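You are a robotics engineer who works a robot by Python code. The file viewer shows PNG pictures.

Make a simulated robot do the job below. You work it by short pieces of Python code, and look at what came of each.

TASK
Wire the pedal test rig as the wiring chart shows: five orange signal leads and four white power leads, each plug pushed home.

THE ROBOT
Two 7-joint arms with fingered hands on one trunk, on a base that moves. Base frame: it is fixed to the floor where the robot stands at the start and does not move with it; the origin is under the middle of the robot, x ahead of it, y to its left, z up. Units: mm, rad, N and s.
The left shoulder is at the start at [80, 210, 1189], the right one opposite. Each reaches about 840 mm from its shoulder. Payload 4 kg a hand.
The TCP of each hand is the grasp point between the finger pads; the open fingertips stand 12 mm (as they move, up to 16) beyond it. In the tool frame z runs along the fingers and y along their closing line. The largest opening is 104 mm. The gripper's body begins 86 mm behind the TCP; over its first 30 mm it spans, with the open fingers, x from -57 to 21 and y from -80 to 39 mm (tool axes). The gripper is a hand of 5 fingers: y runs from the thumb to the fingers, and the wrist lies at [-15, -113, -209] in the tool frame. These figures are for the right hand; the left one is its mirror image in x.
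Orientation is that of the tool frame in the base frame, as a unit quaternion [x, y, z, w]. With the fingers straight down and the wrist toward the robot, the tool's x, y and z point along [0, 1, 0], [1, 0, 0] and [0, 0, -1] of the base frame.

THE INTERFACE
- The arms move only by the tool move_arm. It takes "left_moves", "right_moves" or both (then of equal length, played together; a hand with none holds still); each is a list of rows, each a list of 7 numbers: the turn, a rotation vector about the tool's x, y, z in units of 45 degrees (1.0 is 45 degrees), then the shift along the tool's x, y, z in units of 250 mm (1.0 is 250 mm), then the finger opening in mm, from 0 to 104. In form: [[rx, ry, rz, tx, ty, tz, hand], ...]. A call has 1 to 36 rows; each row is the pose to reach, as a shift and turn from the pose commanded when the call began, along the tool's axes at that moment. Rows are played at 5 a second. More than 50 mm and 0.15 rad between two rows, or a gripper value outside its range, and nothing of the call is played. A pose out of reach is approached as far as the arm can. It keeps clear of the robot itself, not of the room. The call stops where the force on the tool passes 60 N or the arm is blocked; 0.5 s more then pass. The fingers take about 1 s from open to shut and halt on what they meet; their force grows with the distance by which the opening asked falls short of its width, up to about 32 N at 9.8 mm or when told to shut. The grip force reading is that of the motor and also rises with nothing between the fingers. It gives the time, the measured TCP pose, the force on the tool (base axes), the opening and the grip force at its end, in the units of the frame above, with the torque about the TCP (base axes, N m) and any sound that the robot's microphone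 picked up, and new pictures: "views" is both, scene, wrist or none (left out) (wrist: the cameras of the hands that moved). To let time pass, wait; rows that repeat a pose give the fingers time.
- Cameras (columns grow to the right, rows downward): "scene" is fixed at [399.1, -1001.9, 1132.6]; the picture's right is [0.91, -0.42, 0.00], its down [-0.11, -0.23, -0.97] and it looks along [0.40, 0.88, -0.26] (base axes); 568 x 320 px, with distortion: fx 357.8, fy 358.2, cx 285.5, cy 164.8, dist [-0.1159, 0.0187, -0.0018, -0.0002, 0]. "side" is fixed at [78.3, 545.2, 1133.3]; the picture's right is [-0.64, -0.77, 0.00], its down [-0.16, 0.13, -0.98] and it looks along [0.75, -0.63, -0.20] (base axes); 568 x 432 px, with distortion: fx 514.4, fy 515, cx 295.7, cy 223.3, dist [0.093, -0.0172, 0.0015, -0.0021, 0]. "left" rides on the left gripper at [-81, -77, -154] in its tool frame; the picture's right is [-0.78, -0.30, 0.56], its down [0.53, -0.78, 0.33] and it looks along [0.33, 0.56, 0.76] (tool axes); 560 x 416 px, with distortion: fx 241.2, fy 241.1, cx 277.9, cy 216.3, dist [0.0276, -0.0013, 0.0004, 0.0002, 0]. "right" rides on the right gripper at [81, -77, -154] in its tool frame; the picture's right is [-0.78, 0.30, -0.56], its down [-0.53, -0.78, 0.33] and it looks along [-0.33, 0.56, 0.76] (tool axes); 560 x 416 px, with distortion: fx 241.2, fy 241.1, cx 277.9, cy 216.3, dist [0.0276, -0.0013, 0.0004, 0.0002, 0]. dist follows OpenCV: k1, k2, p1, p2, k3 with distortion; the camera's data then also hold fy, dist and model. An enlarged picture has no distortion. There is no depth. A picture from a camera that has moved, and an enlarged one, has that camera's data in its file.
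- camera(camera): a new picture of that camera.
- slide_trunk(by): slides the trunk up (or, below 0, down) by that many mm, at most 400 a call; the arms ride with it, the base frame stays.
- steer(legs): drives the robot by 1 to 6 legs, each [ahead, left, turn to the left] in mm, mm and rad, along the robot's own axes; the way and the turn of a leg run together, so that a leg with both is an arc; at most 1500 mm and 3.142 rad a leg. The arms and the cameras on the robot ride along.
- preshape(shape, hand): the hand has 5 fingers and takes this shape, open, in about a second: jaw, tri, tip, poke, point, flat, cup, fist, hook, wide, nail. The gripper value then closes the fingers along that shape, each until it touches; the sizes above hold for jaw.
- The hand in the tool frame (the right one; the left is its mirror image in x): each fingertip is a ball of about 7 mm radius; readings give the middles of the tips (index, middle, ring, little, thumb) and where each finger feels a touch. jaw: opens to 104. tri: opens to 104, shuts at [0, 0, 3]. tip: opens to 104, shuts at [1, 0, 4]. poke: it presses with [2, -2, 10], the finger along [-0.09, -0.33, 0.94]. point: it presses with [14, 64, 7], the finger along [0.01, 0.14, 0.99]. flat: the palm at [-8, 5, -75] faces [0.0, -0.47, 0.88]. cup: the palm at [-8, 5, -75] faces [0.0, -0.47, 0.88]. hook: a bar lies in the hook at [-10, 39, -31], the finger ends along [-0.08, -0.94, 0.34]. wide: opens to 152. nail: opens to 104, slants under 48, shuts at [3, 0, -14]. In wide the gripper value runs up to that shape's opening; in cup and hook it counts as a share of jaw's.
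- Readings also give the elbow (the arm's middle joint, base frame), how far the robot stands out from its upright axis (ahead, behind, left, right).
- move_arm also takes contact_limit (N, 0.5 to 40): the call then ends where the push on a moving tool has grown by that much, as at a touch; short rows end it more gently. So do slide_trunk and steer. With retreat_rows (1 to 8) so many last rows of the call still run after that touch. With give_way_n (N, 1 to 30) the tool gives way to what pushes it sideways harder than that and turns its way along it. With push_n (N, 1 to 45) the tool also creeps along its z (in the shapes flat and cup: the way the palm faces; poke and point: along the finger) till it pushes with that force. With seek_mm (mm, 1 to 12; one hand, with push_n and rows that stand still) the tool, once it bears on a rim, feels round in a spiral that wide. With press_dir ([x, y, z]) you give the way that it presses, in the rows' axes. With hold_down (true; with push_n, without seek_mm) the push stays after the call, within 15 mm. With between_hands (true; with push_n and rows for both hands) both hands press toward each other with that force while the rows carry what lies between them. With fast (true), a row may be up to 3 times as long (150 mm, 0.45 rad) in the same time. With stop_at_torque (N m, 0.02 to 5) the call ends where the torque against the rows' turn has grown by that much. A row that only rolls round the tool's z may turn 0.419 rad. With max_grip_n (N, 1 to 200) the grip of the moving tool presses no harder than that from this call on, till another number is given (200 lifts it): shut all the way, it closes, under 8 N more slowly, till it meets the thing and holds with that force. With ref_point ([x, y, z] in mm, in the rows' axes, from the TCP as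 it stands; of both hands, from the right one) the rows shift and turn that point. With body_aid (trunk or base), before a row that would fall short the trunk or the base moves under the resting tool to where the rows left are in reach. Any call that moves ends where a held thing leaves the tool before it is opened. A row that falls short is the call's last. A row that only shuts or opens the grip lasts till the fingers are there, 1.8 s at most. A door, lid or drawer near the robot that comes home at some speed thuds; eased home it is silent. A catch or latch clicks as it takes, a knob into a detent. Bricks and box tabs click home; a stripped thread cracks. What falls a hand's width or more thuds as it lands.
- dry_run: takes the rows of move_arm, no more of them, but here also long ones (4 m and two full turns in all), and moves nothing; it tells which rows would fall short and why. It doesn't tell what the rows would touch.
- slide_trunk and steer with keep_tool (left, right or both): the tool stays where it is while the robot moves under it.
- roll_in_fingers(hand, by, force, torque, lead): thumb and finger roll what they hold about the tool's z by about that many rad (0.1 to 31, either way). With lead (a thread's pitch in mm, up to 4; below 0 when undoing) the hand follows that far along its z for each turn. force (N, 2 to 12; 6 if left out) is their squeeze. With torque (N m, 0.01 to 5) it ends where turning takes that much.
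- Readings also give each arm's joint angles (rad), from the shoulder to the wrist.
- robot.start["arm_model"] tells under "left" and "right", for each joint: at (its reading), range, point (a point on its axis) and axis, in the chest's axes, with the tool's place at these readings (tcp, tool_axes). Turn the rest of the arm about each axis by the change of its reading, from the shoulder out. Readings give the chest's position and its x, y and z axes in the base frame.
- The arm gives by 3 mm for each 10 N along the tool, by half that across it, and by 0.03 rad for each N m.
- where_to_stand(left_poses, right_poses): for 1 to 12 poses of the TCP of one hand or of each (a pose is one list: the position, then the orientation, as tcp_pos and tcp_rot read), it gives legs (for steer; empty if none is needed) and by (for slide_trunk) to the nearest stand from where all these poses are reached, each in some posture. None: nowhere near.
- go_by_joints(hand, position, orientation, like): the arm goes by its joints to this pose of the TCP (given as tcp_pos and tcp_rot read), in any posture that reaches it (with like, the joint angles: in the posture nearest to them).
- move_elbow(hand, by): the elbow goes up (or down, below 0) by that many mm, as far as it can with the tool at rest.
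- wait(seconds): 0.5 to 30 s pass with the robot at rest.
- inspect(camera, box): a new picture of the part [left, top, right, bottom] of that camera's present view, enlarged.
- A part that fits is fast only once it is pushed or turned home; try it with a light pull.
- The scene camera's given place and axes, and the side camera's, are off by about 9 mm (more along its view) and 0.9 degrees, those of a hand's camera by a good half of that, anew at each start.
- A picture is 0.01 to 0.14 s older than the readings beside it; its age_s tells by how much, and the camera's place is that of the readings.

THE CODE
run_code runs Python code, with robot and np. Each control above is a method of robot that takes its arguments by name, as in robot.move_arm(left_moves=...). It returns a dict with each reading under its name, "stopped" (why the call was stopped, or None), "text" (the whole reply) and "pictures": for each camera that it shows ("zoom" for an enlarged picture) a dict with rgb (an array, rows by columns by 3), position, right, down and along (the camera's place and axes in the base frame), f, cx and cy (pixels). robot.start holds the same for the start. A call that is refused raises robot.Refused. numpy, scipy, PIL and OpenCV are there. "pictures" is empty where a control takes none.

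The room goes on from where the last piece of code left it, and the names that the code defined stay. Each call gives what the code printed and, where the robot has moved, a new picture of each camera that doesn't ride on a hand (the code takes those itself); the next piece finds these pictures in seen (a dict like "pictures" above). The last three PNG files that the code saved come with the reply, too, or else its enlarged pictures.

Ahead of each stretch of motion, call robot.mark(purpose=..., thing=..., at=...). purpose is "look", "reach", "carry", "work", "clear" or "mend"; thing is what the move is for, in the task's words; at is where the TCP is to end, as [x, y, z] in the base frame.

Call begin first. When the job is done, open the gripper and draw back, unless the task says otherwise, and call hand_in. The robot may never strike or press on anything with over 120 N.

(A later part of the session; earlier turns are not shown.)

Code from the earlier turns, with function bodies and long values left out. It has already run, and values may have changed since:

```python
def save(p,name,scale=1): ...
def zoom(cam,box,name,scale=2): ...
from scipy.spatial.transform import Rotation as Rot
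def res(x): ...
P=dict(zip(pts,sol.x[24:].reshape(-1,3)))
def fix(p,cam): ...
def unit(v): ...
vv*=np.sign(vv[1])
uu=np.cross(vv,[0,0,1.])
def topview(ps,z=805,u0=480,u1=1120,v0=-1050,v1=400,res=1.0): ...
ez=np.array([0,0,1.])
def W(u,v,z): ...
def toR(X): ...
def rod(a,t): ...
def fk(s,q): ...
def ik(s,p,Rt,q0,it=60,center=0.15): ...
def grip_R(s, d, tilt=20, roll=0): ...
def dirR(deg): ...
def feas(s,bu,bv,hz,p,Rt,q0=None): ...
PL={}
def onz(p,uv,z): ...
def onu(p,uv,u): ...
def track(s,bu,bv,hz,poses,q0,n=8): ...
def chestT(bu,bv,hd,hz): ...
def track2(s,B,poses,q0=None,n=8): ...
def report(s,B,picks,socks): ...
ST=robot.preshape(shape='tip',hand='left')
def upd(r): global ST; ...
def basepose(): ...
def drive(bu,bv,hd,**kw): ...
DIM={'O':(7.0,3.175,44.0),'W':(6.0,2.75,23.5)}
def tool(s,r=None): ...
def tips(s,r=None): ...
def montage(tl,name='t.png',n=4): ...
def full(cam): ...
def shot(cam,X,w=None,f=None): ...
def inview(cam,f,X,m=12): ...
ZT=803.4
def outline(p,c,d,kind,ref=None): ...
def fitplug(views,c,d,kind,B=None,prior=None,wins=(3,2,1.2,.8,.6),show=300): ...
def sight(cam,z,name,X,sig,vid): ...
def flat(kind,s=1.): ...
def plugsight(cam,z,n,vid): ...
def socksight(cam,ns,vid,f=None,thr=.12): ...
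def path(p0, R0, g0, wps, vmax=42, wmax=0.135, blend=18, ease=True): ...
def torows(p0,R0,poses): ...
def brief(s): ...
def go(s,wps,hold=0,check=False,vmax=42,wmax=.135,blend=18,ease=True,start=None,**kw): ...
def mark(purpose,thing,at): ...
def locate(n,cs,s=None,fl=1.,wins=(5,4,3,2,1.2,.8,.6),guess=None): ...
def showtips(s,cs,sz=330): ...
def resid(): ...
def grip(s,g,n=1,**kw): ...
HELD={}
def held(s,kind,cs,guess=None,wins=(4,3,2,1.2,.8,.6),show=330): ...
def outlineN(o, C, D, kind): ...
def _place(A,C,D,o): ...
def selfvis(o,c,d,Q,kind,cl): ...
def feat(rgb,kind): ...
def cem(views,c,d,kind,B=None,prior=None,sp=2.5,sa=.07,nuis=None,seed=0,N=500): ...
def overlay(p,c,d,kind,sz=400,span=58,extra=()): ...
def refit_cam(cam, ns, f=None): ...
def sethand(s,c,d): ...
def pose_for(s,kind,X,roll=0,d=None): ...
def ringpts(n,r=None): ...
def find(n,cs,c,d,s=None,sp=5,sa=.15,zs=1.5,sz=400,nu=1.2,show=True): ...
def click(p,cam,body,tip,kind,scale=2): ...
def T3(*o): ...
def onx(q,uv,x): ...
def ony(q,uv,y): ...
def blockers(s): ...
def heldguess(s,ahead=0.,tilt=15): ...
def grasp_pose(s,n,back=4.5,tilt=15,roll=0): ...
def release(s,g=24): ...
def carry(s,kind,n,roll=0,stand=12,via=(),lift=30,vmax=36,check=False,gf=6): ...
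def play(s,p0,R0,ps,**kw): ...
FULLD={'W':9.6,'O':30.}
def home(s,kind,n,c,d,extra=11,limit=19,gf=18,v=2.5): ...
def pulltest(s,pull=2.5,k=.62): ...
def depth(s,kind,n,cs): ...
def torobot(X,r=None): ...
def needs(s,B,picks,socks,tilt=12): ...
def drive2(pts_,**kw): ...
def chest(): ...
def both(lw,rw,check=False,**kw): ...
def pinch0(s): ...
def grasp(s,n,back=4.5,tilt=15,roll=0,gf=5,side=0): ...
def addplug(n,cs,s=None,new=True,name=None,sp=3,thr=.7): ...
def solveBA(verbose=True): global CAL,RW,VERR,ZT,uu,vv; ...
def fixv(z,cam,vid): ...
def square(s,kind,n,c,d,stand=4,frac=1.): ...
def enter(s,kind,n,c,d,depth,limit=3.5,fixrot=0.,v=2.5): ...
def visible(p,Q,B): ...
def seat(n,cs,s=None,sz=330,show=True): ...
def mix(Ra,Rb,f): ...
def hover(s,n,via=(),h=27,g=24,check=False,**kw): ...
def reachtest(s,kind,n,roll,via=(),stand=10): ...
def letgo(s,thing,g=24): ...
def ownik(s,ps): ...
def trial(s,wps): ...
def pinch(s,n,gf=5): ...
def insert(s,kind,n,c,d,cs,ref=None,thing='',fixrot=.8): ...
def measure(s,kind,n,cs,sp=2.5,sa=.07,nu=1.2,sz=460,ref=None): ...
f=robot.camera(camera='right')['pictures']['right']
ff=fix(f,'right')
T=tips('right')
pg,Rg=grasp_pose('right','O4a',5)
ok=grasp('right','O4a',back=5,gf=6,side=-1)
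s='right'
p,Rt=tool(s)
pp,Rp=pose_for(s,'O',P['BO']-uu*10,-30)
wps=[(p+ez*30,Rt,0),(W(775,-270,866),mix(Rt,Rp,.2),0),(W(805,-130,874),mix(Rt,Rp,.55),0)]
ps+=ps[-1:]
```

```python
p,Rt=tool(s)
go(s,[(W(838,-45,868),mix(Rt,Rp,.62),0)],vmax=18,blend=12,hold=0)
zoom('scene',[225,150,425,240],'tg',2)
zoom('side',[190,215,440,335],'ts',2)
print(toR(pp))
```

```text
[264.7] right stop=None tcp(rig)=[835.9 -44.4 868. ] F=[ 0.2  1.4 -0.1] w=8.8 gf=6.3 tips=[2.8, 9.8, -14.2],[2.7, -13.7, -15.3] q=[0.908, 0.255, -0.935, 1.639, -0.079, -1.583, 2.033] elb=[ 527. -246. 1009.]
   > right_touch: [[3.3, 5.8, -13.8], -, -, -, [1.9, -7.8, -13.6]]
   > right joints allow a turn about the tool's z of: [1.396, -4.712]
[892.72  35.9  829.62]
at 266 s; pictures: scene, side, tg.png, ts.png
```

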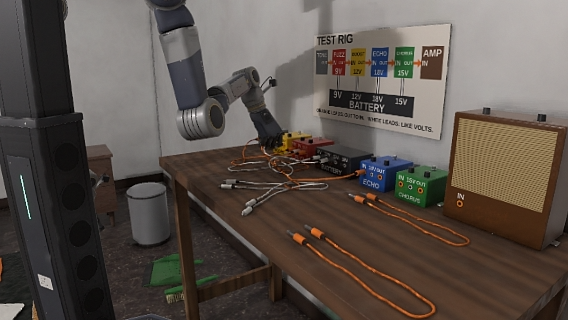

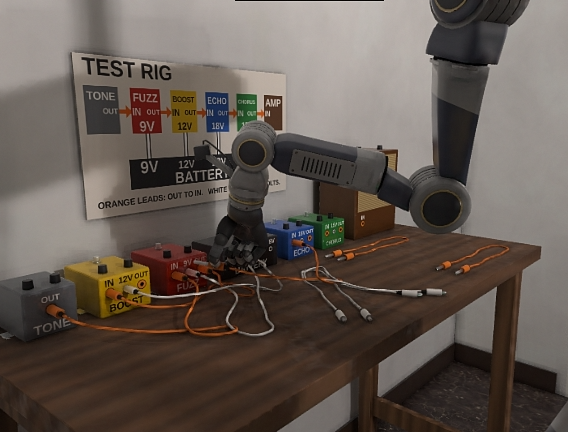

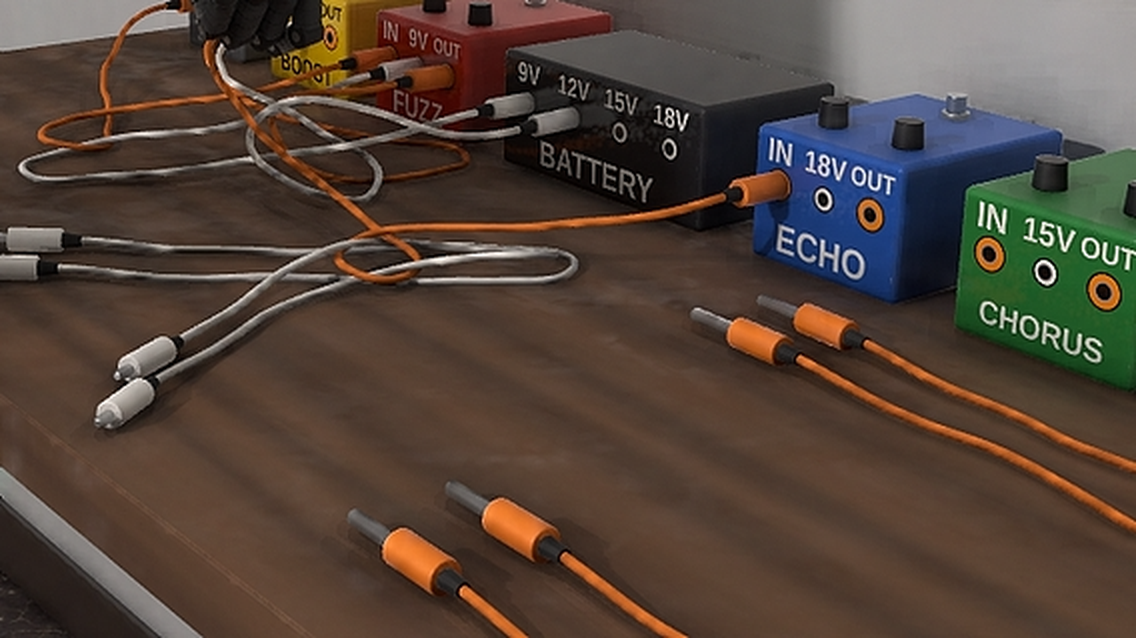

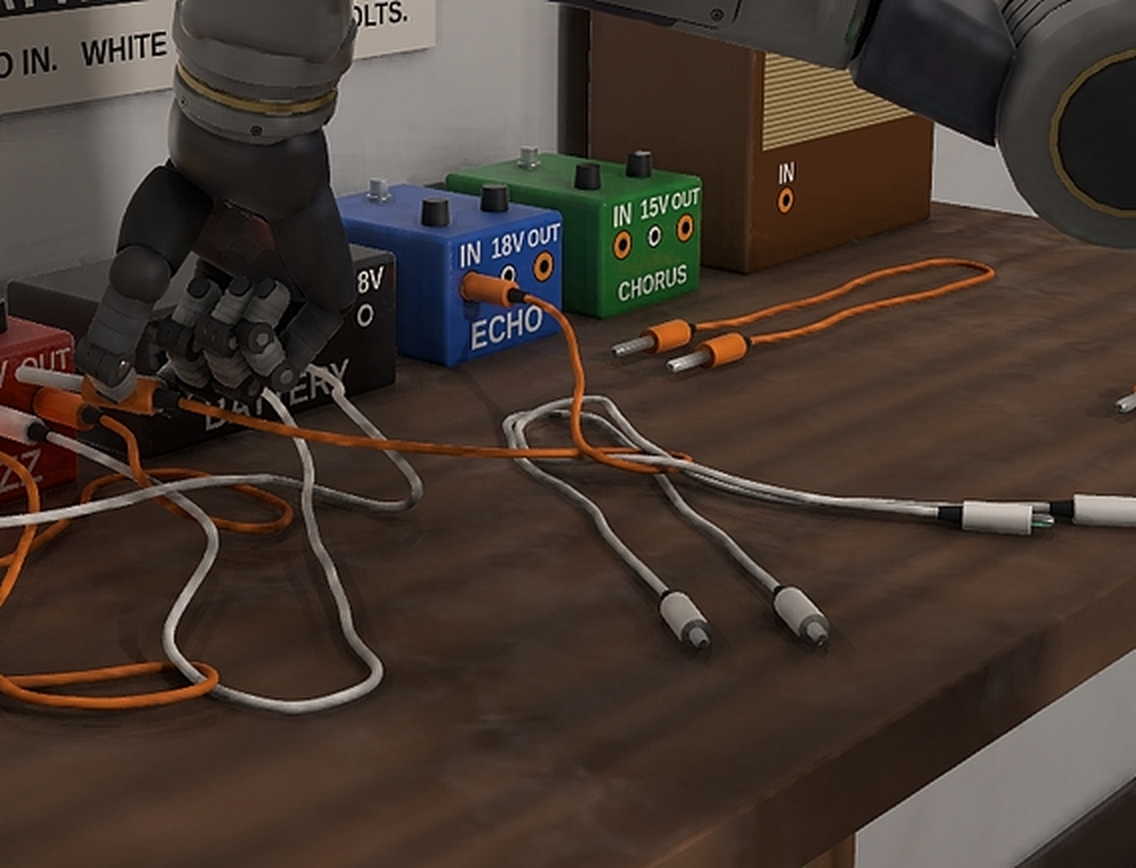

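```python
p,Rt=tool(s)
go(s,[(pp-uu*26+ez*14-vv*6,mix(Rt,Rp,.8),0),(pp,Rp,0)],vmax=15,blend=12,hold=1)
c,d=measure(s,'O','BO',['right','side'],sa=.12,ref='BP')
zoom('scene',[225,150,425,240],'tg',2)
save(full('right'),'r.png',2)
```

```text
[270.7] right stop=None tcp(rig)=[895.4  36.5 828.8] F=[-0.1 -0.5  0.2] w=8.3 gf=6.1 tips=[2.8, 9.8, -14.2],[2.9, -12.4, -14.9] q=[0.428, 0.621, -0.747, 1.063, 0.168, -1.525, 2.588] elb=[ 636. -196. 1050.]
   > right_touch: [[1.1, 5.8, -12.3], -, -, -, [4.1, -8.2, -11.2]]
   > right joints allow a turn about the tool's z of: [0.873, -6.283]
ref BP [-1.42 -1.8  -0.34] [1.33]
in hand [ 3.6  -0.37 -9.19] tilt -30.0 skew -5.6
tip-socket (u,v,z) [ -9.65   8.67 -12.47] yaw 11.2 pitch -10.8 {0: array([0.17, 0.41])} [0.9  0.56]
at 272 s; pictures: scene, side, t.png, tg.png, r.png
```

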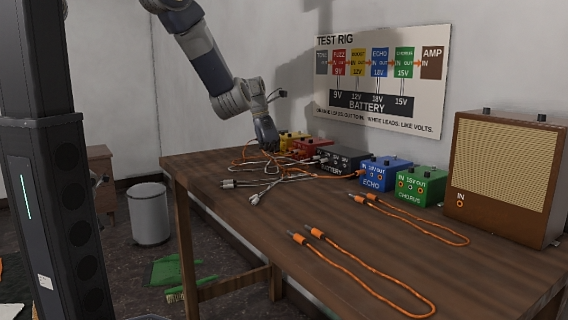

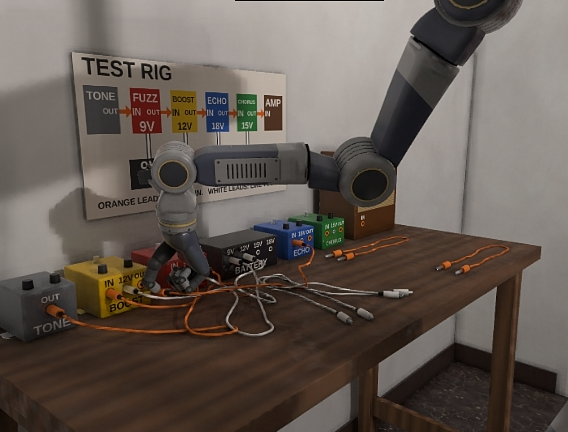

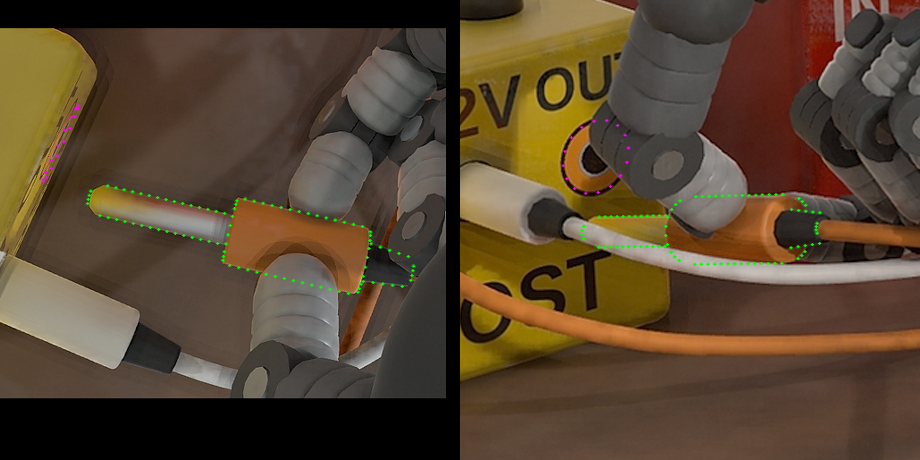

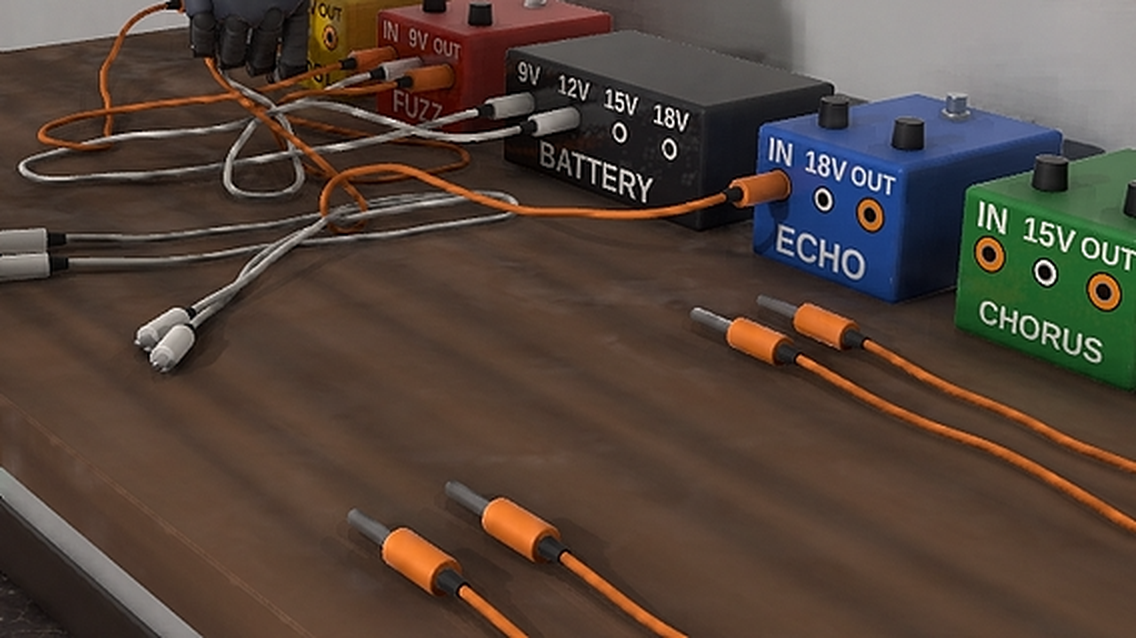

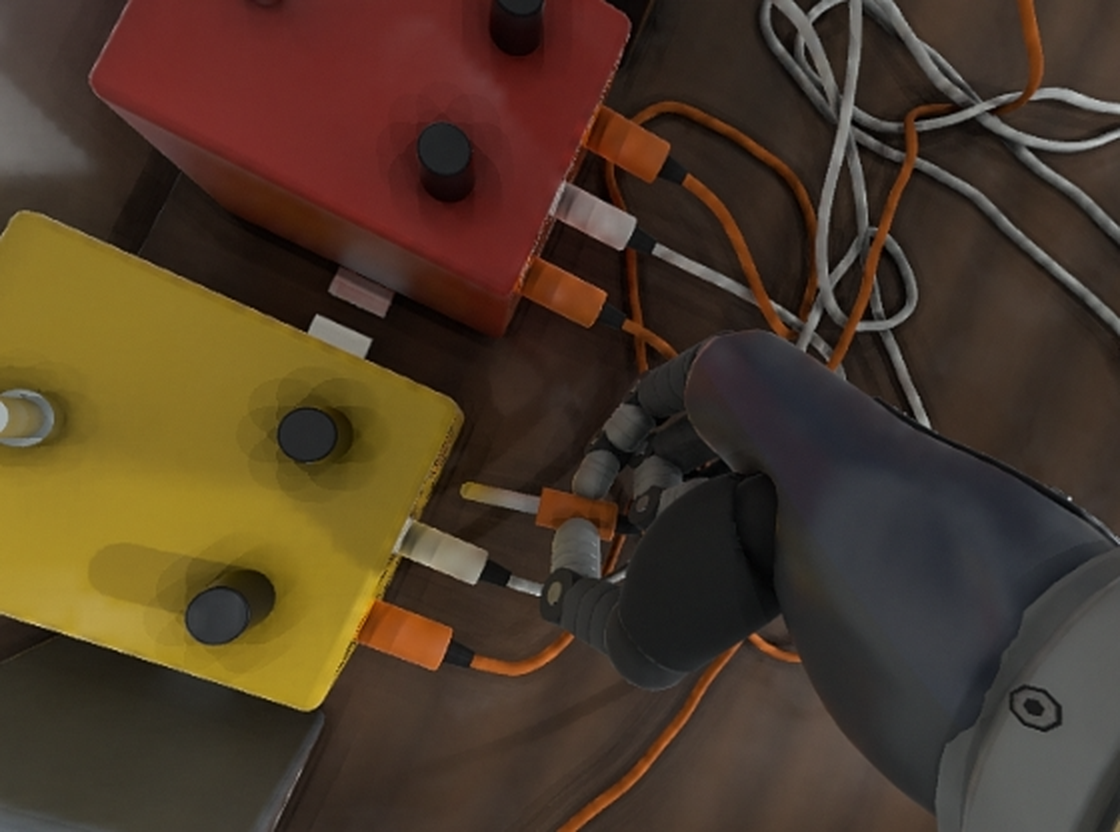

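```python
square(s,'O','BO',c,d,stand=6,frac=.95)
c,d=measure(s,'O','BO',['right','side'],sa=.1,ref='BP')
```

```text
[273.7] right stop=None tcp(rig)=[898.2  35.6 834.6] F=[-1.2 -0.9 -0.3] w=8.3 gf=5.7 tips=[2.8, 9.8, -14.2],[2.9, -12.4, -14.9] q=[0.408, 0.559, -0.796, 1.133, 0.0, -1.496, 2.883] elb=[ 618. -193. 1039.]
   > right_touch: [[1.1, 6.4, -11.1], -, -, -, [2.4, -8.4, -10.7]]
   > right joints allow a turn about the tool's z of: [2.618, -4.014]
ref BP [-2.52 -0.95 -0.26] [1.19]
in hand [ 2.58 -0.92 -8.13] tilt -30.5 skew -5.8
tip-socket (u,v,z) [-7.99  1.54  0.01] yaw 1.2 pitch -0.8 {0: array([0.4 , 0.13])} [0.99 1.  ]
at 274 s; pictures: scene, side, t.png
```

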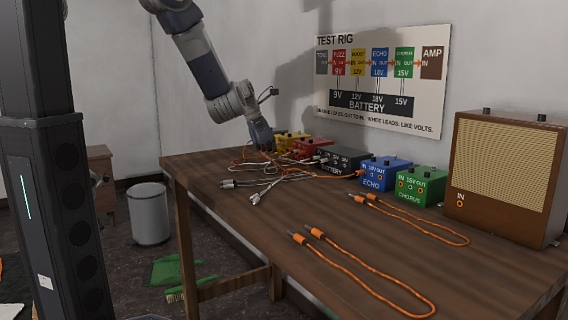

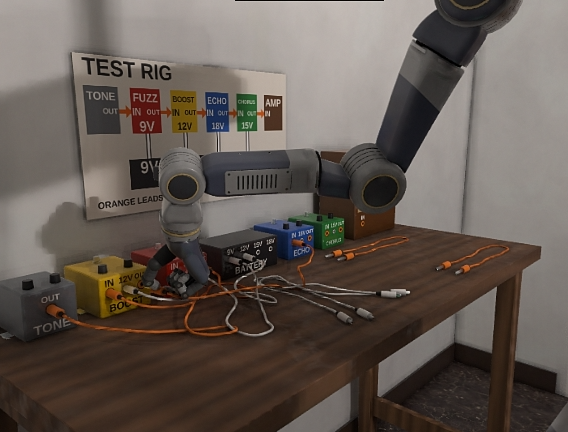

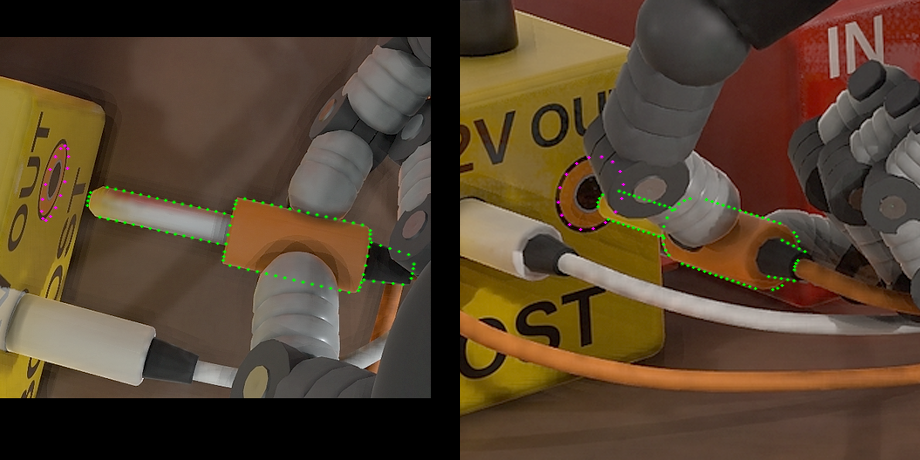

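```python
sn,c,d=insert(s,'O','BO',c,d,['right','side'],ref='BP',thing='orange plug into BOOST OUT',fixrot=.8)
print(sn)
```

```text
[276.2] right stop=stopped in row 9 (right hand): the force on the tool changed by as much as was asked; the commanded pose now lies on the row's line, as far along as the tool got tcp(rig)=[920.1  33.4 832.6] F=[-0.7  0.4  0.4] w=8.3 gf=6.2 tips=[2.8, 9.8, -14.2],[1.5, -13.6, -15.4] q=[0.394, 0.6, -0.773, 1.054, 0.009, -1.452, 2.878] elb=[ 630. -189. 1042.]
   > right_touch: [[0.4, 6.1, -11.1], -, -, -, [4.0, -8.2, -10.2]]
   > right joints allow a turn about the tool's z of: [2.618, -3.84]
   > stopped in row 9 (right hand): the force on the tool changed by as much as was asked; the commanded pose now lies on the row's line, as far along as the tool got
advanced [21.93 -2.22 -2.  ]
ref BP [-4.22 -0.45 -0.36] [1.21]
in hand [ 2.5  -0.52 -8.34] tilt -29.4 skew -7.0
tip-socket (u,v,z) [13.6  -1.27 -0.46] yaw 1.0 pitch 1.3 {0: array([-0.74,  0.73])} [1.   0.83]
lateral [0.   2.1  1.52] remaining 16.4
[278.6] right stop=None tcp(rig)=[945.3  35.7 836.3] F=[-1.7 -2.   6.4] w=0.0 gf=5.3 tips=[6.0, 2.3, -16.7],[3.2, -7.5, -17.6] q=[0.36, 0.681, -0.74, 0.934, 0.042, -1.408, 2.857] elb=[ 645. -179. 1057.]
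   > right joints allow a turn about the tool's z of: [2.269, -3.316]
advanced [25.19  2.32  3.7 ]
False
at 279 s; pictures: scene, side, t.png, t0.png
```

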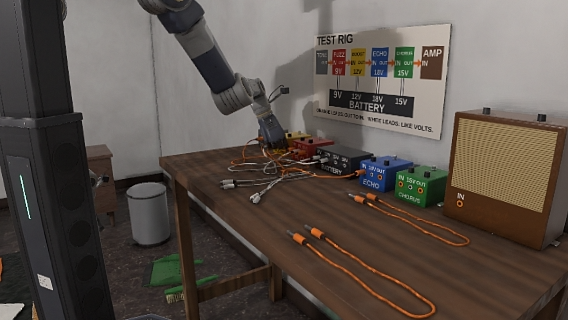

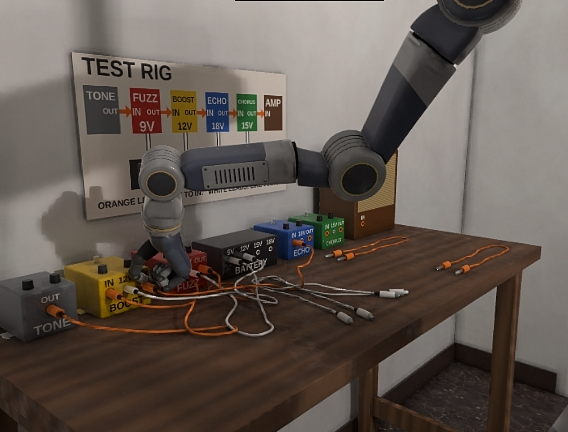

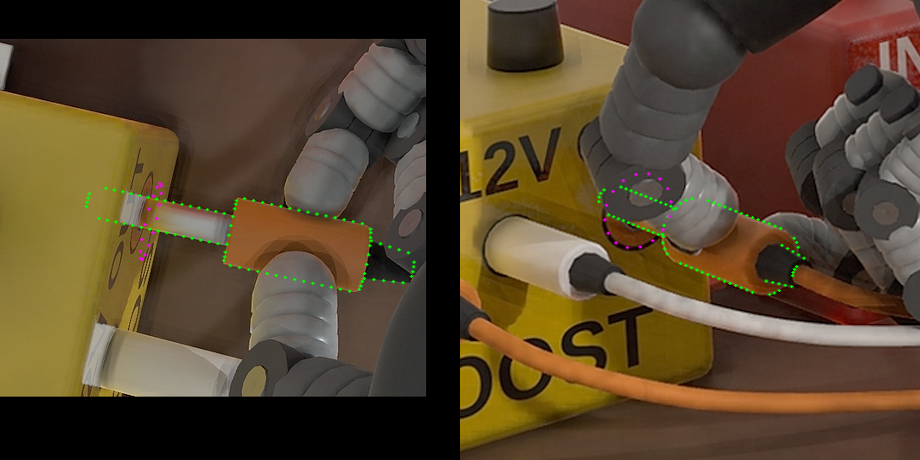

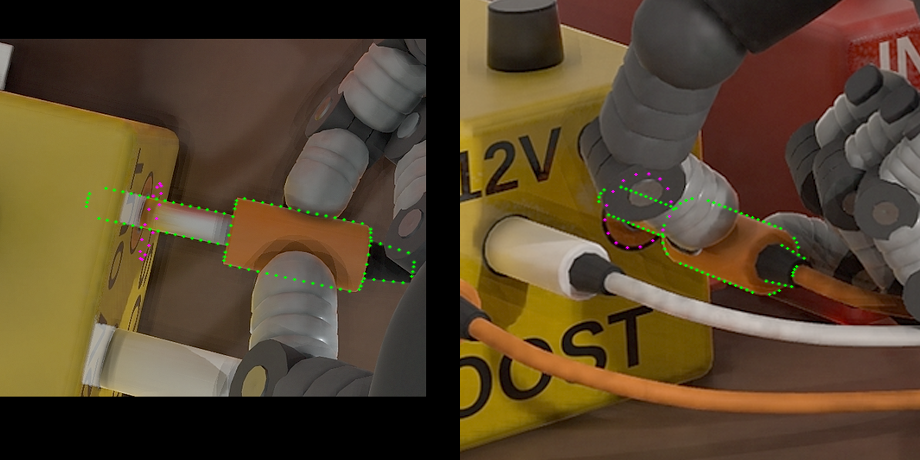

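```python
print(ST['text'][-900:])
print([toR(t).round(1) for t in tips(s)])
g_,t=seat('BO',['right','side'],'right',sz=460)
a=shot('right',P['BO']-uu*25,w=140); save(a,'a.png',1.5)
b=shot('side',P['BO']-uu*25,w=100); save(b,'b.png',1.5)
```

```text
[-1.7, -20.1, -14.4]]
left_joint angles: [0.005, -0.223, 0.188, 0.843, -0.483, -0.538, 1.901]
left_elbow: [144.2, 93.3, 1011.7]
right_tcp_pos: [927.6, 185.7, 836.3]
right_tcp_rot: [0.939, -0.042, 0.218, -0.263]
right_ft_force: [-1.4, -2.3, 6.4]
right_moment: [-0.01, 0.04, -0.02]
right_gripper_width: 0.0
right_finger_force: 5.3
right_shape: nail
right_fingertips: [[6.0, 2.3, -16.7], [-7.9, -2.5, -58.2], [-25.1, -5.7, -64.6], [-36.7, -6.2, -69.6], [3.2, -7.5, -17.6]]
right_joint angles: [0.36, 0.681, -0.74, 0.934, 0.042, -1.408, 2.857]
right_elbow: [665.2, -74.5, 1057.3]
right joints allow a turn about the tool's z of: [2.269, -3.316]
trunk travel left (down, up): [-675.0, 165.0]
robot x, y, heading: [294.7, -43.8, 0.789]
stands out: [627.0, 270.0, 361.0, 351.0]
chest position: [294.6, -47.7, 1299.7]
chest axes: [[0.7004, 0.7137, 0.0001], [-0.7137, 0.7004, -0.0007], [-0.0006, 0.0004, 1.0]]
[array([941.9,  25. , 850.2]), array([909.6,  17.1, 879.1]), array([891.9,  23. , 879. ]), array([879.5,  25.3, 878.6]), array([940. ,  33.9, 854.9])]
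BO gap 6.13 [ 0.1  -0.23] [0.52 0.54]
at 279 s; pictures: t.png, a.png, b.png
```

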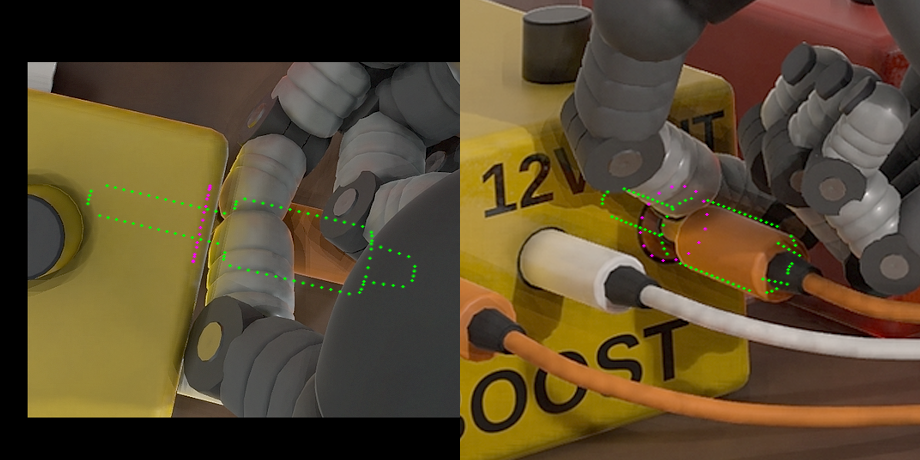

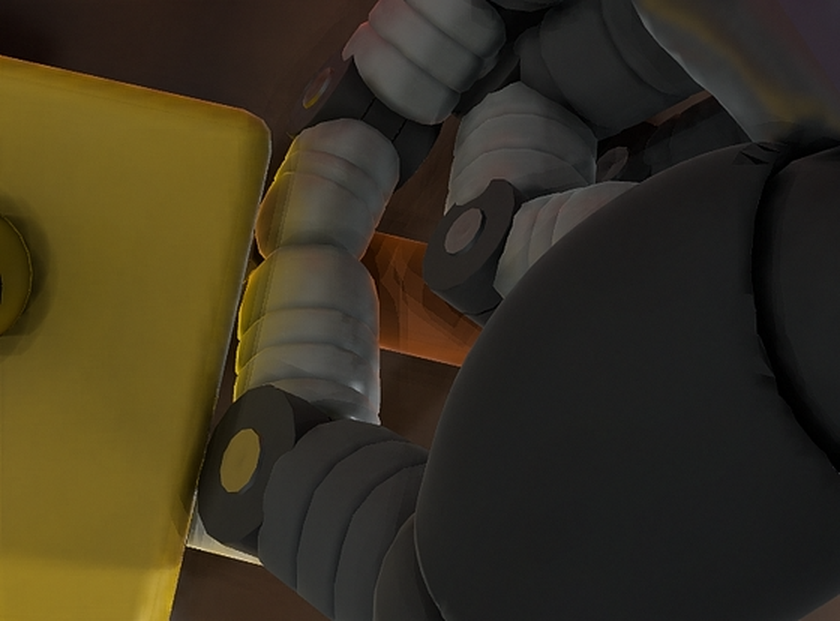

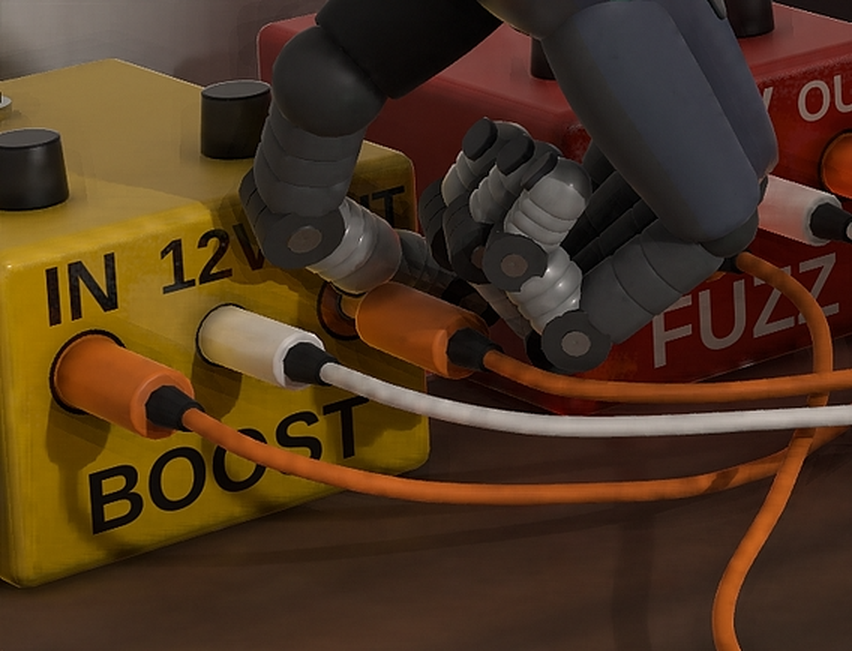

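```python
zz=fix(shot('side',P['BO']-uu*22),'side')
c0=P['BO']-uu*21.5
pr=lambda C,D:((np.linalg.norm(np.cross(P['BO']+uu*5-C,D),axis=1)/.5)**2)*3+((D@vv)/.04)**2+(D[:,2]/.04)**2
cB,dB,_,per=cem([zz],c0,uu,'O',B=blockers(s),prior=pr,sp=2,sa=.04)
print(toR(cB-P['BO']),toR(dB),per, pinch0(s), DIM, FULLD)
montage([overlay(zz,cB,dB,'O',500,span=68,extra=[ringpts('BO')])],n=1)
p,Rt=tool(s); Rg=grip_R(s,uu,20,-30)
X=cB-dB*5+Rg[:,2]*1.2
pg=X-Rg@(pinch0(s)+[0,-1.0,0])
print(toR(p),toR(pg),np.degrees(Rot.from_matrix(Rt.T@Rg).as_rotvec()))
wps=[(p+ez*5-uu*1,Rt,0),(pg-Rg[:,2]*15,mix(Rt,Rg,.8),22),(pg-Rg[:,2]*12,Rg,22)]
go(s,wps,check=True,vmax=5,blend=2)
```

```text
[-24.37  -0.23  -0.92] [1.   0.01 0.03] [0.89] [  2.7  -1.  -12.3] {'O': (7.0, 3.175, 44.0), 'W': (6.0, 2.75, 23.5)} {'W': 9.6, 'O': 30.0}
[945.33  35.67 836.3 ] [921.29  36.43 827.81] [  1.58 -10.22  -5.69]
9 rows; every row is in reach
right fingertips at the last pose, as now bent (base frame): [[903.0, 167.0, 849.0], [879.0, 152.0, 879.0], [861.0, 150.0, 882.0], [849.0, 148.0, 883.0], [898.0, 174.0, 854.0]]
at 279 s; pictures: scene, side, t.png
```

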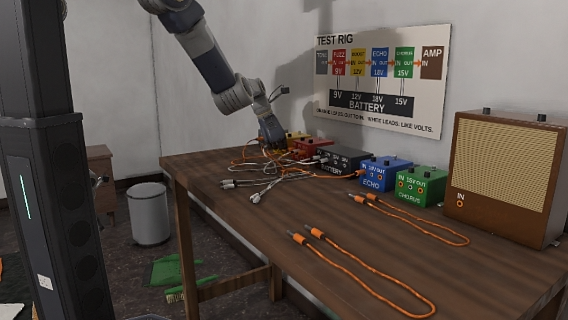

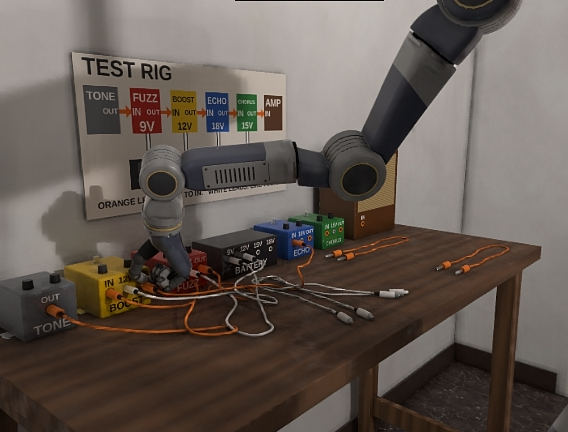

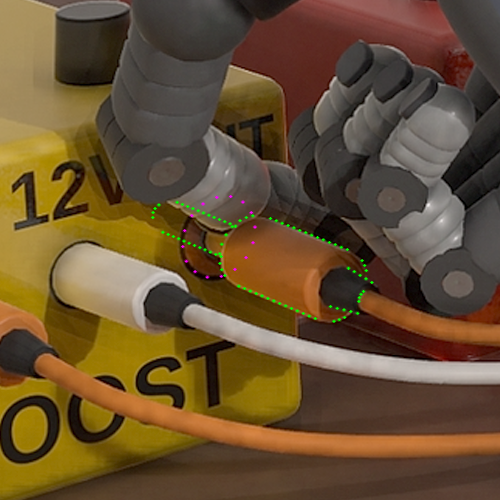

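```python
mark('mend','orange plug in BOOST OUT, grip again',pg)
go(s,wps,vmax=6,blend=2,hold=1)
zz=fix(shot('side',P['BO']-uu*22),'side'); zr=fix(shot('right',P['BO']-uu*22),'right')
cB,dB,nn,per=cem([zr,zz],cB,dB,'O',B=blockers(s),prior=pr,sp=2,sa=.04,nuis=[2,0])
print(toR(cB-P['BO']),toR(dB),per,nn)
zr['position']=zr['position']-(nn[0][0]*zr['right']+nn[0][1]*zr['down'])
montage([overlay(z,cB,dB,'O',500,span=68,extra=[ringpts('BO')]) for z in (zr,zz)],n=2)
print([toR(t).round(1) for t in tips(s)])
```

```text
[281.2] right stop=None tcp(rig)=[917.5  31.  834.5] F=[-1.3  2.1  0.7] w=22.3 gf=0.0 tips=[2.2, 18.5, -13.7],[1.5, -18.8, -15.4] q=[0.44, 0.621, -0.752, 1.063, 0.099, -1.468, 2.618] elb=[ 636. -196. 1046.]
   > right_touch: [[6.0, 56.5, -40.5], -, -, -, -]
   > right joints allow a turn about the tool's z of: [1.396, -6.283]
[-32.49  -0.95  -0.83] [1.   0.02 0.02] [1.05 0.83] {0: array([ 1.79, -0.62])}
[array([915. ,   8.2, 837. ]), array([893.4,  13.7, 872.1]), array([874.2,  15.6, 874.6]), array([862.4,  14.6, 878.6]), array([913.6,  39.8, 856.9])]
at 281 s; pictures: scene, side, t.png
```

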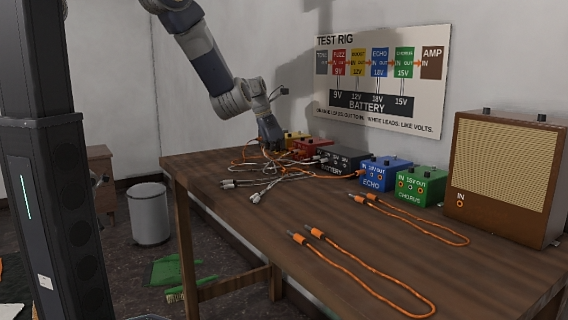

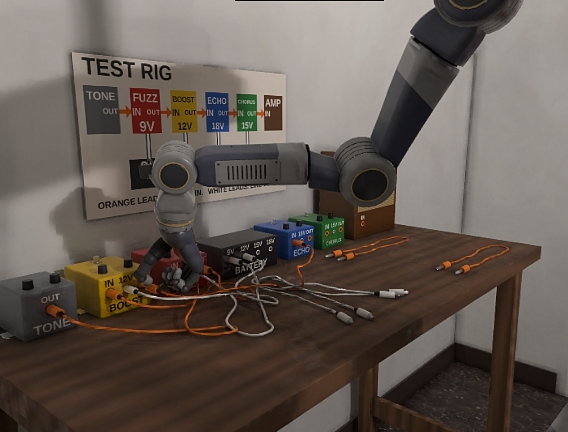

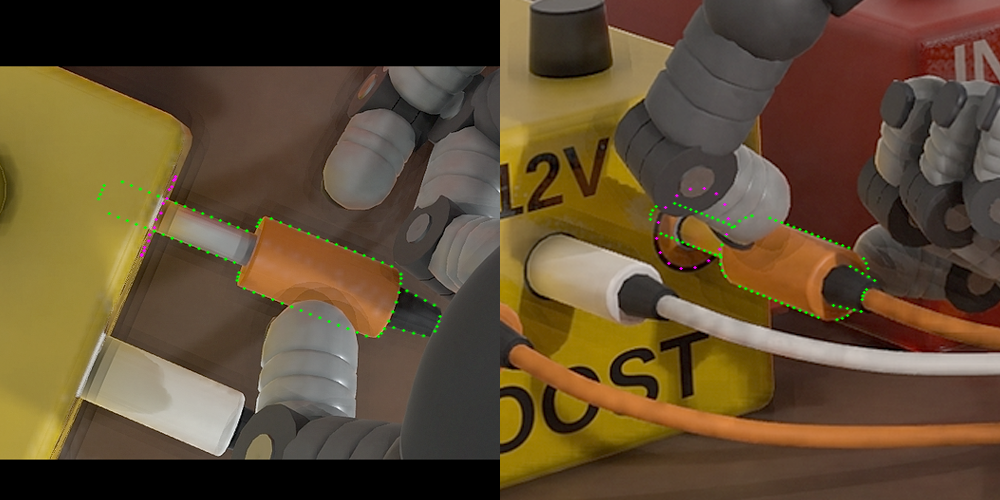

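```python
p,Rt=tool(s); print(toR(p+Rt@np.array([6,56.5,-40.5])), toR(P['FI']))
a=shot('right',P['FI']-uu*25+vv*25,w=220); save(a,'a.png',1.5)
b=shot('scene',P['FI']-uu*35+vv*25,w=96); save(b,'b.png',1.5)
```

```text
[909.52 -37.97 840.93] [948.6  -38.45 841.69]
at 281 s; pictures: a.png, b.png
```

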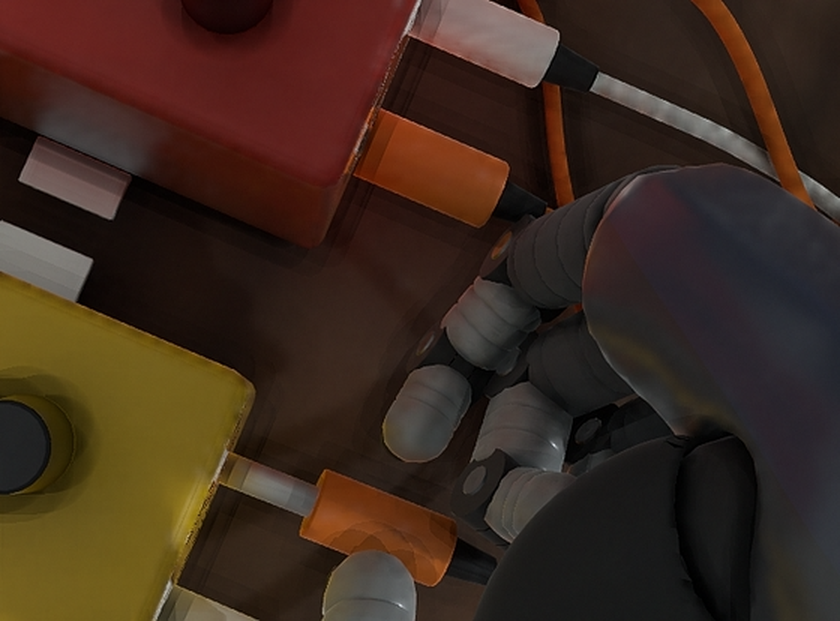

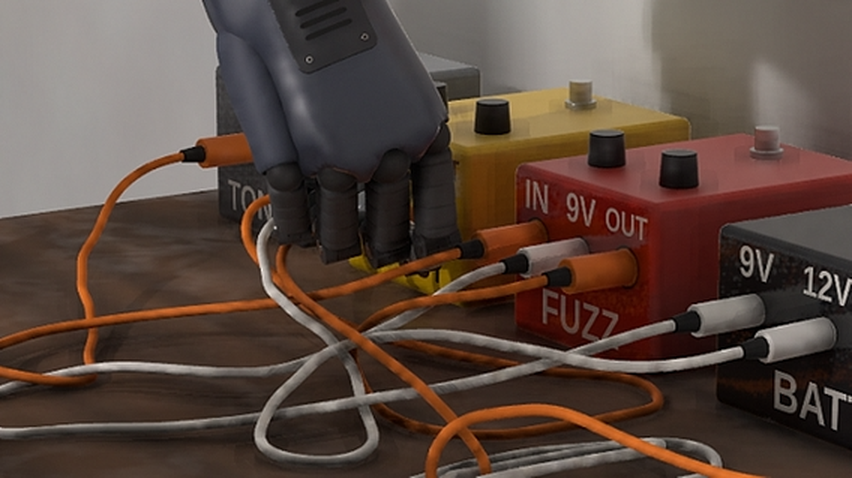

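```python
Rg=grip_R(s,uu,19,-25)
X=cB-dB*4.5+Rg[:,2]*1.5
pg=X-Rg@(pinch0(s)+[0,-.8,0])
go(s,[(pg-Rg[:,2]*7,Rg,22),(pg,Rg,22)],vmax=4,wmax=.06,blend=2,hold=1)
print(toR(tool(s)[0]-pg))
zz=fix(shot('side',P['BO']-uu*22),'side'); zr=fix(shot('right',P['BO']-uu*22),'right')
cB,dB,nn,per=cem([zr,zz],cB,dB,'O',B=blockers(s),prior=pr,sp=2,sa=.04,nuis=[2,0])
print(toR(cB-P['BO']),toR(dB),per,nn); p,Rt=tool(s); print('in hand',Rt.T@(cB-p))
zr['position']=zr['position']-(nn[0][0]*zr['right']+nn[0][1]*zr['down'])
montage([overlay(z,cB,dB,'O',500,span=68,extra=[ringpts('BO')]) for z in (zr,zz)],n=2)
```

```text
[282.5] right stop=None tcp(rig)=[914.6  34.  827.5] F=[ 0.2  0.8 -0.7] w=22.3 gf=0.1 tips=[3.2, 18.5, -13.0],[1.5, -18.8, -15.4] q=[0.37, 0.667, -0.761, 0.976, 0.091, -1.511, 2.642] elb=[ 645. -182. 1058.]
   > right joints allow a turn about the tool's z of: [0.873, -6.283]
[ 1.05 -0.78  0.15]
[-32.96  -0.75  -0.78] [1.   0.02 0.02] [1.06 0.86] {0: array([ 3.04, -0.2 ])}
in hand [  5.36  -2.79 -12.41]
at 283 s; pictures: scene, side, t.png
```

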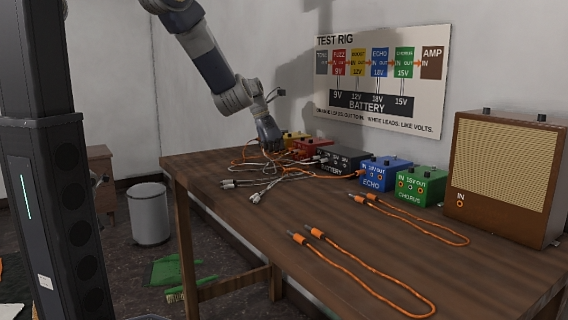

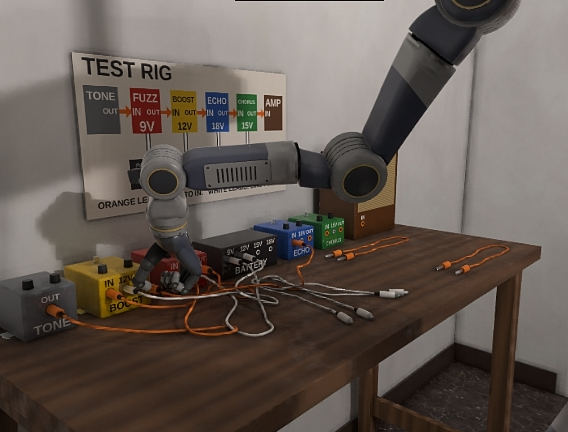

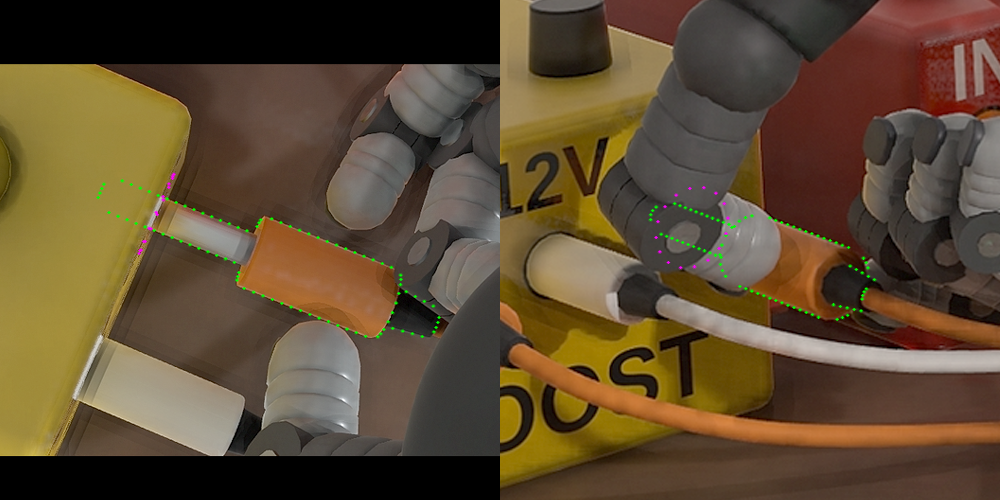

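```python
grip(s,0,n=2,max_grip_n=6)
p,Rt=tool(s); HELD[s]=(Rt.T@(cB-p),Rt.T@dB)
c,d=measure(s,'O','BO',['right','side'],sa=.04,ref='BP')
```

```text
[284.2] right stop=None tcp(rig)=[914.4  34.3 827.9] F=[-0.6 -0.2 -0.1] w=9.0 gf=5.8 tips=[3.9, 9.9, -13.8],[2.9, -13.5, -14.7] q=[0.372, 0.667, -0.761, 0.977, 0.091, -1.511, 2.642] elb=[ 645. -182. 1058.]
   > right_touch: [[3.3, 6.1, -13.0], -, -, -, [2.5, -7.2, -14.1]]
   > right joints allow a turn about the tool's z of: [0.873, -6.283]
ref BP [-2.18 -0.81 -0.15] [1.7]
in hand [  5.22  -2.63 -12.71] tilt -19.4 skew -1.5
tip-socket (u,v,z) [10.63  0.3  -0.03] yaw 1.4 pitch 0.3 {0: array([ 0.75, -0.53])} [1.03 0.98]
at 284 s; pictures: scene, side, t.png
```

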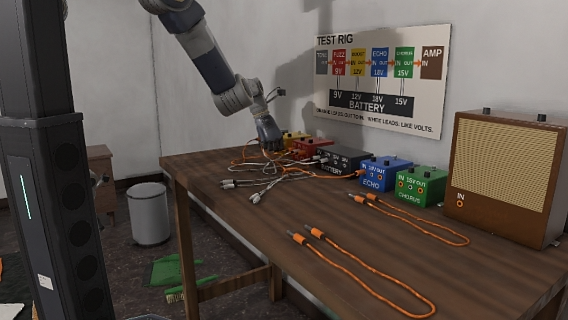

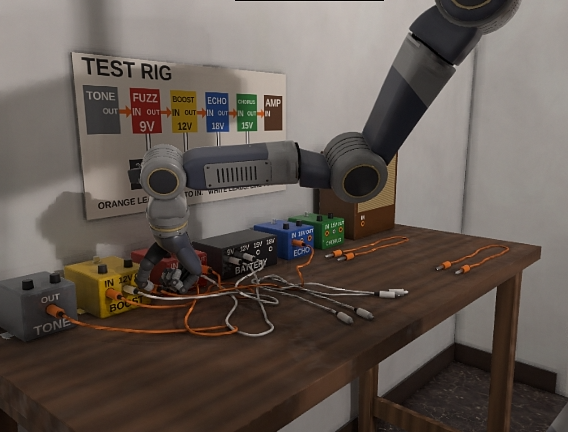

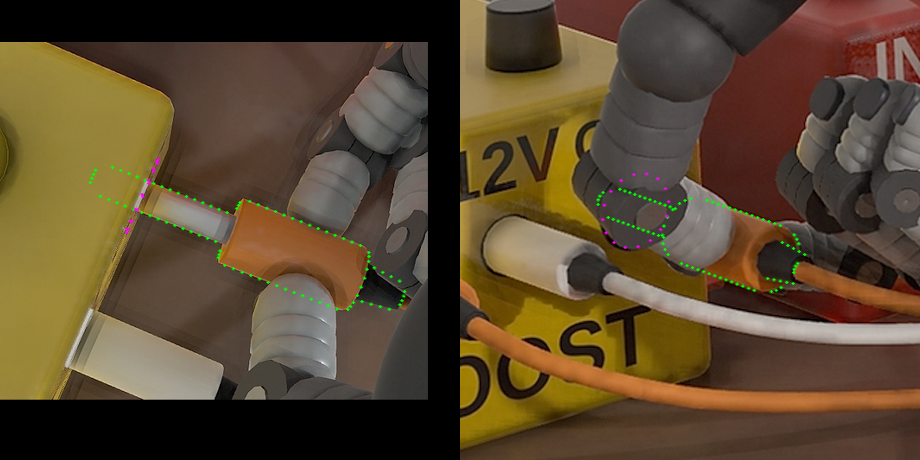

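```python
mark('work','orange plug into BOOST OUT',P['BO']-uu*18)
sn=home(s,'O','BO',c,d,gf=15,v=3.5); print(sn)
g_,t=seat('BO',['right','side'],'right',sz=460)
```

```text
lateral [0.   0.86 0.25] remaining 19.4
[286.6] right stop=None tcp(rig)=[939.1  35.1 829.2] F=[-15.4  -2.2   2.9] w=7.6 gf=15.3 tips=[2.9, 10.0, -14.1],[0.5, -13.1, -16.4] q=[0.332, 0.749, -0.73, 0.831, 0.126, -1.456, 2.611] elb=[ 661. -170. 1072.]
   > right_touch: [[2.8, 6.3, -13.0], -, -, -, [0.8, -7.6, -14.9]]
   > right joints allow a turn about the tool's z of: [1.047, -6.283]
   > heard: snap
advanced [24.64  0.79  1.3 ]
True
BO gap 0.5 [ 0.1 -0.2] [0.69 0.6 ]
at 287 s; pictures: scene, side, t.png
```

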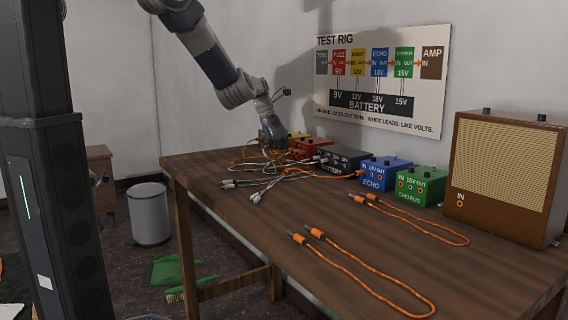

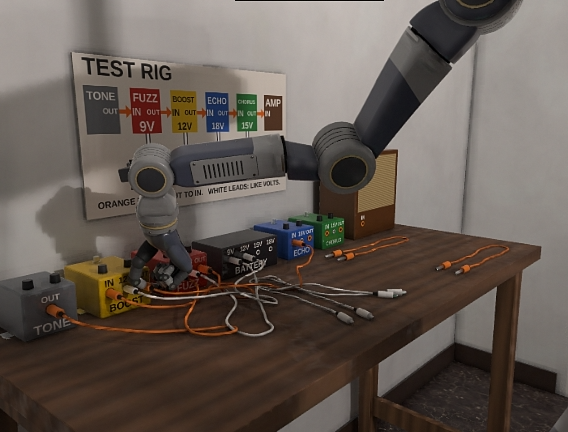

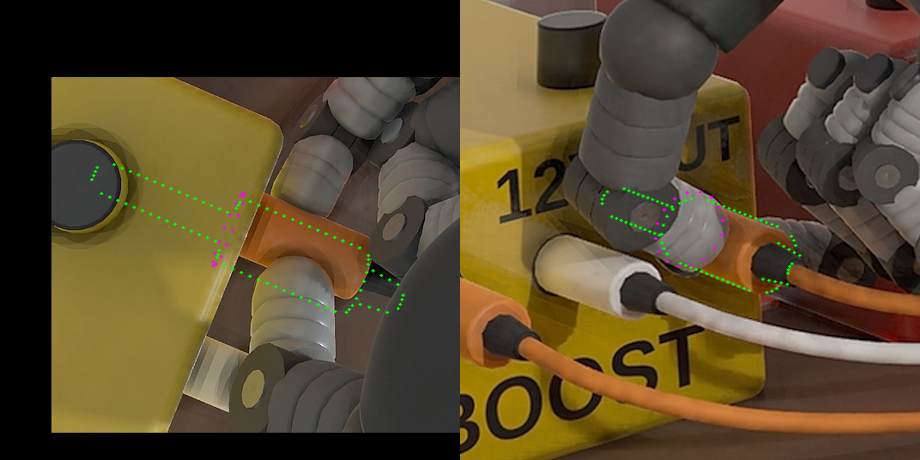

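```python
pulltest(s,pull=3,k=.73)
g_,t=seat('BO',['side'],'right',sz=460,show=False)
zoom('scene',[205,150,355,225],'tg',2)
zoom('side',[250,240,430,340],'ts',2)
```

```text
[287.8] right stop=None tcp(rig)=[934.3  35.7 828.9] F=[ 4.3 -1.6  0.6] w=7.0 gf=15.2 tips=[4.4, 9.0, -14.3],[2.5, -12.8, -15.7] q=[0.358, 0.73, -0.768, 0.883, 0.131, -1.47, 2.628] elb=[ 657. -177. 1068.]
   > right_touch: [[3.8, 5.7, -12.8], -, -, -, [2.2, -8.3, -14.2]]
   > right joints allow a turn about the tool's z of: [0.873, -6.283]
BO gap -0.48 [ 0.1  -0.17] [0.64]
at 288 s; pictures: scene, side, tg.png, ts.png
```

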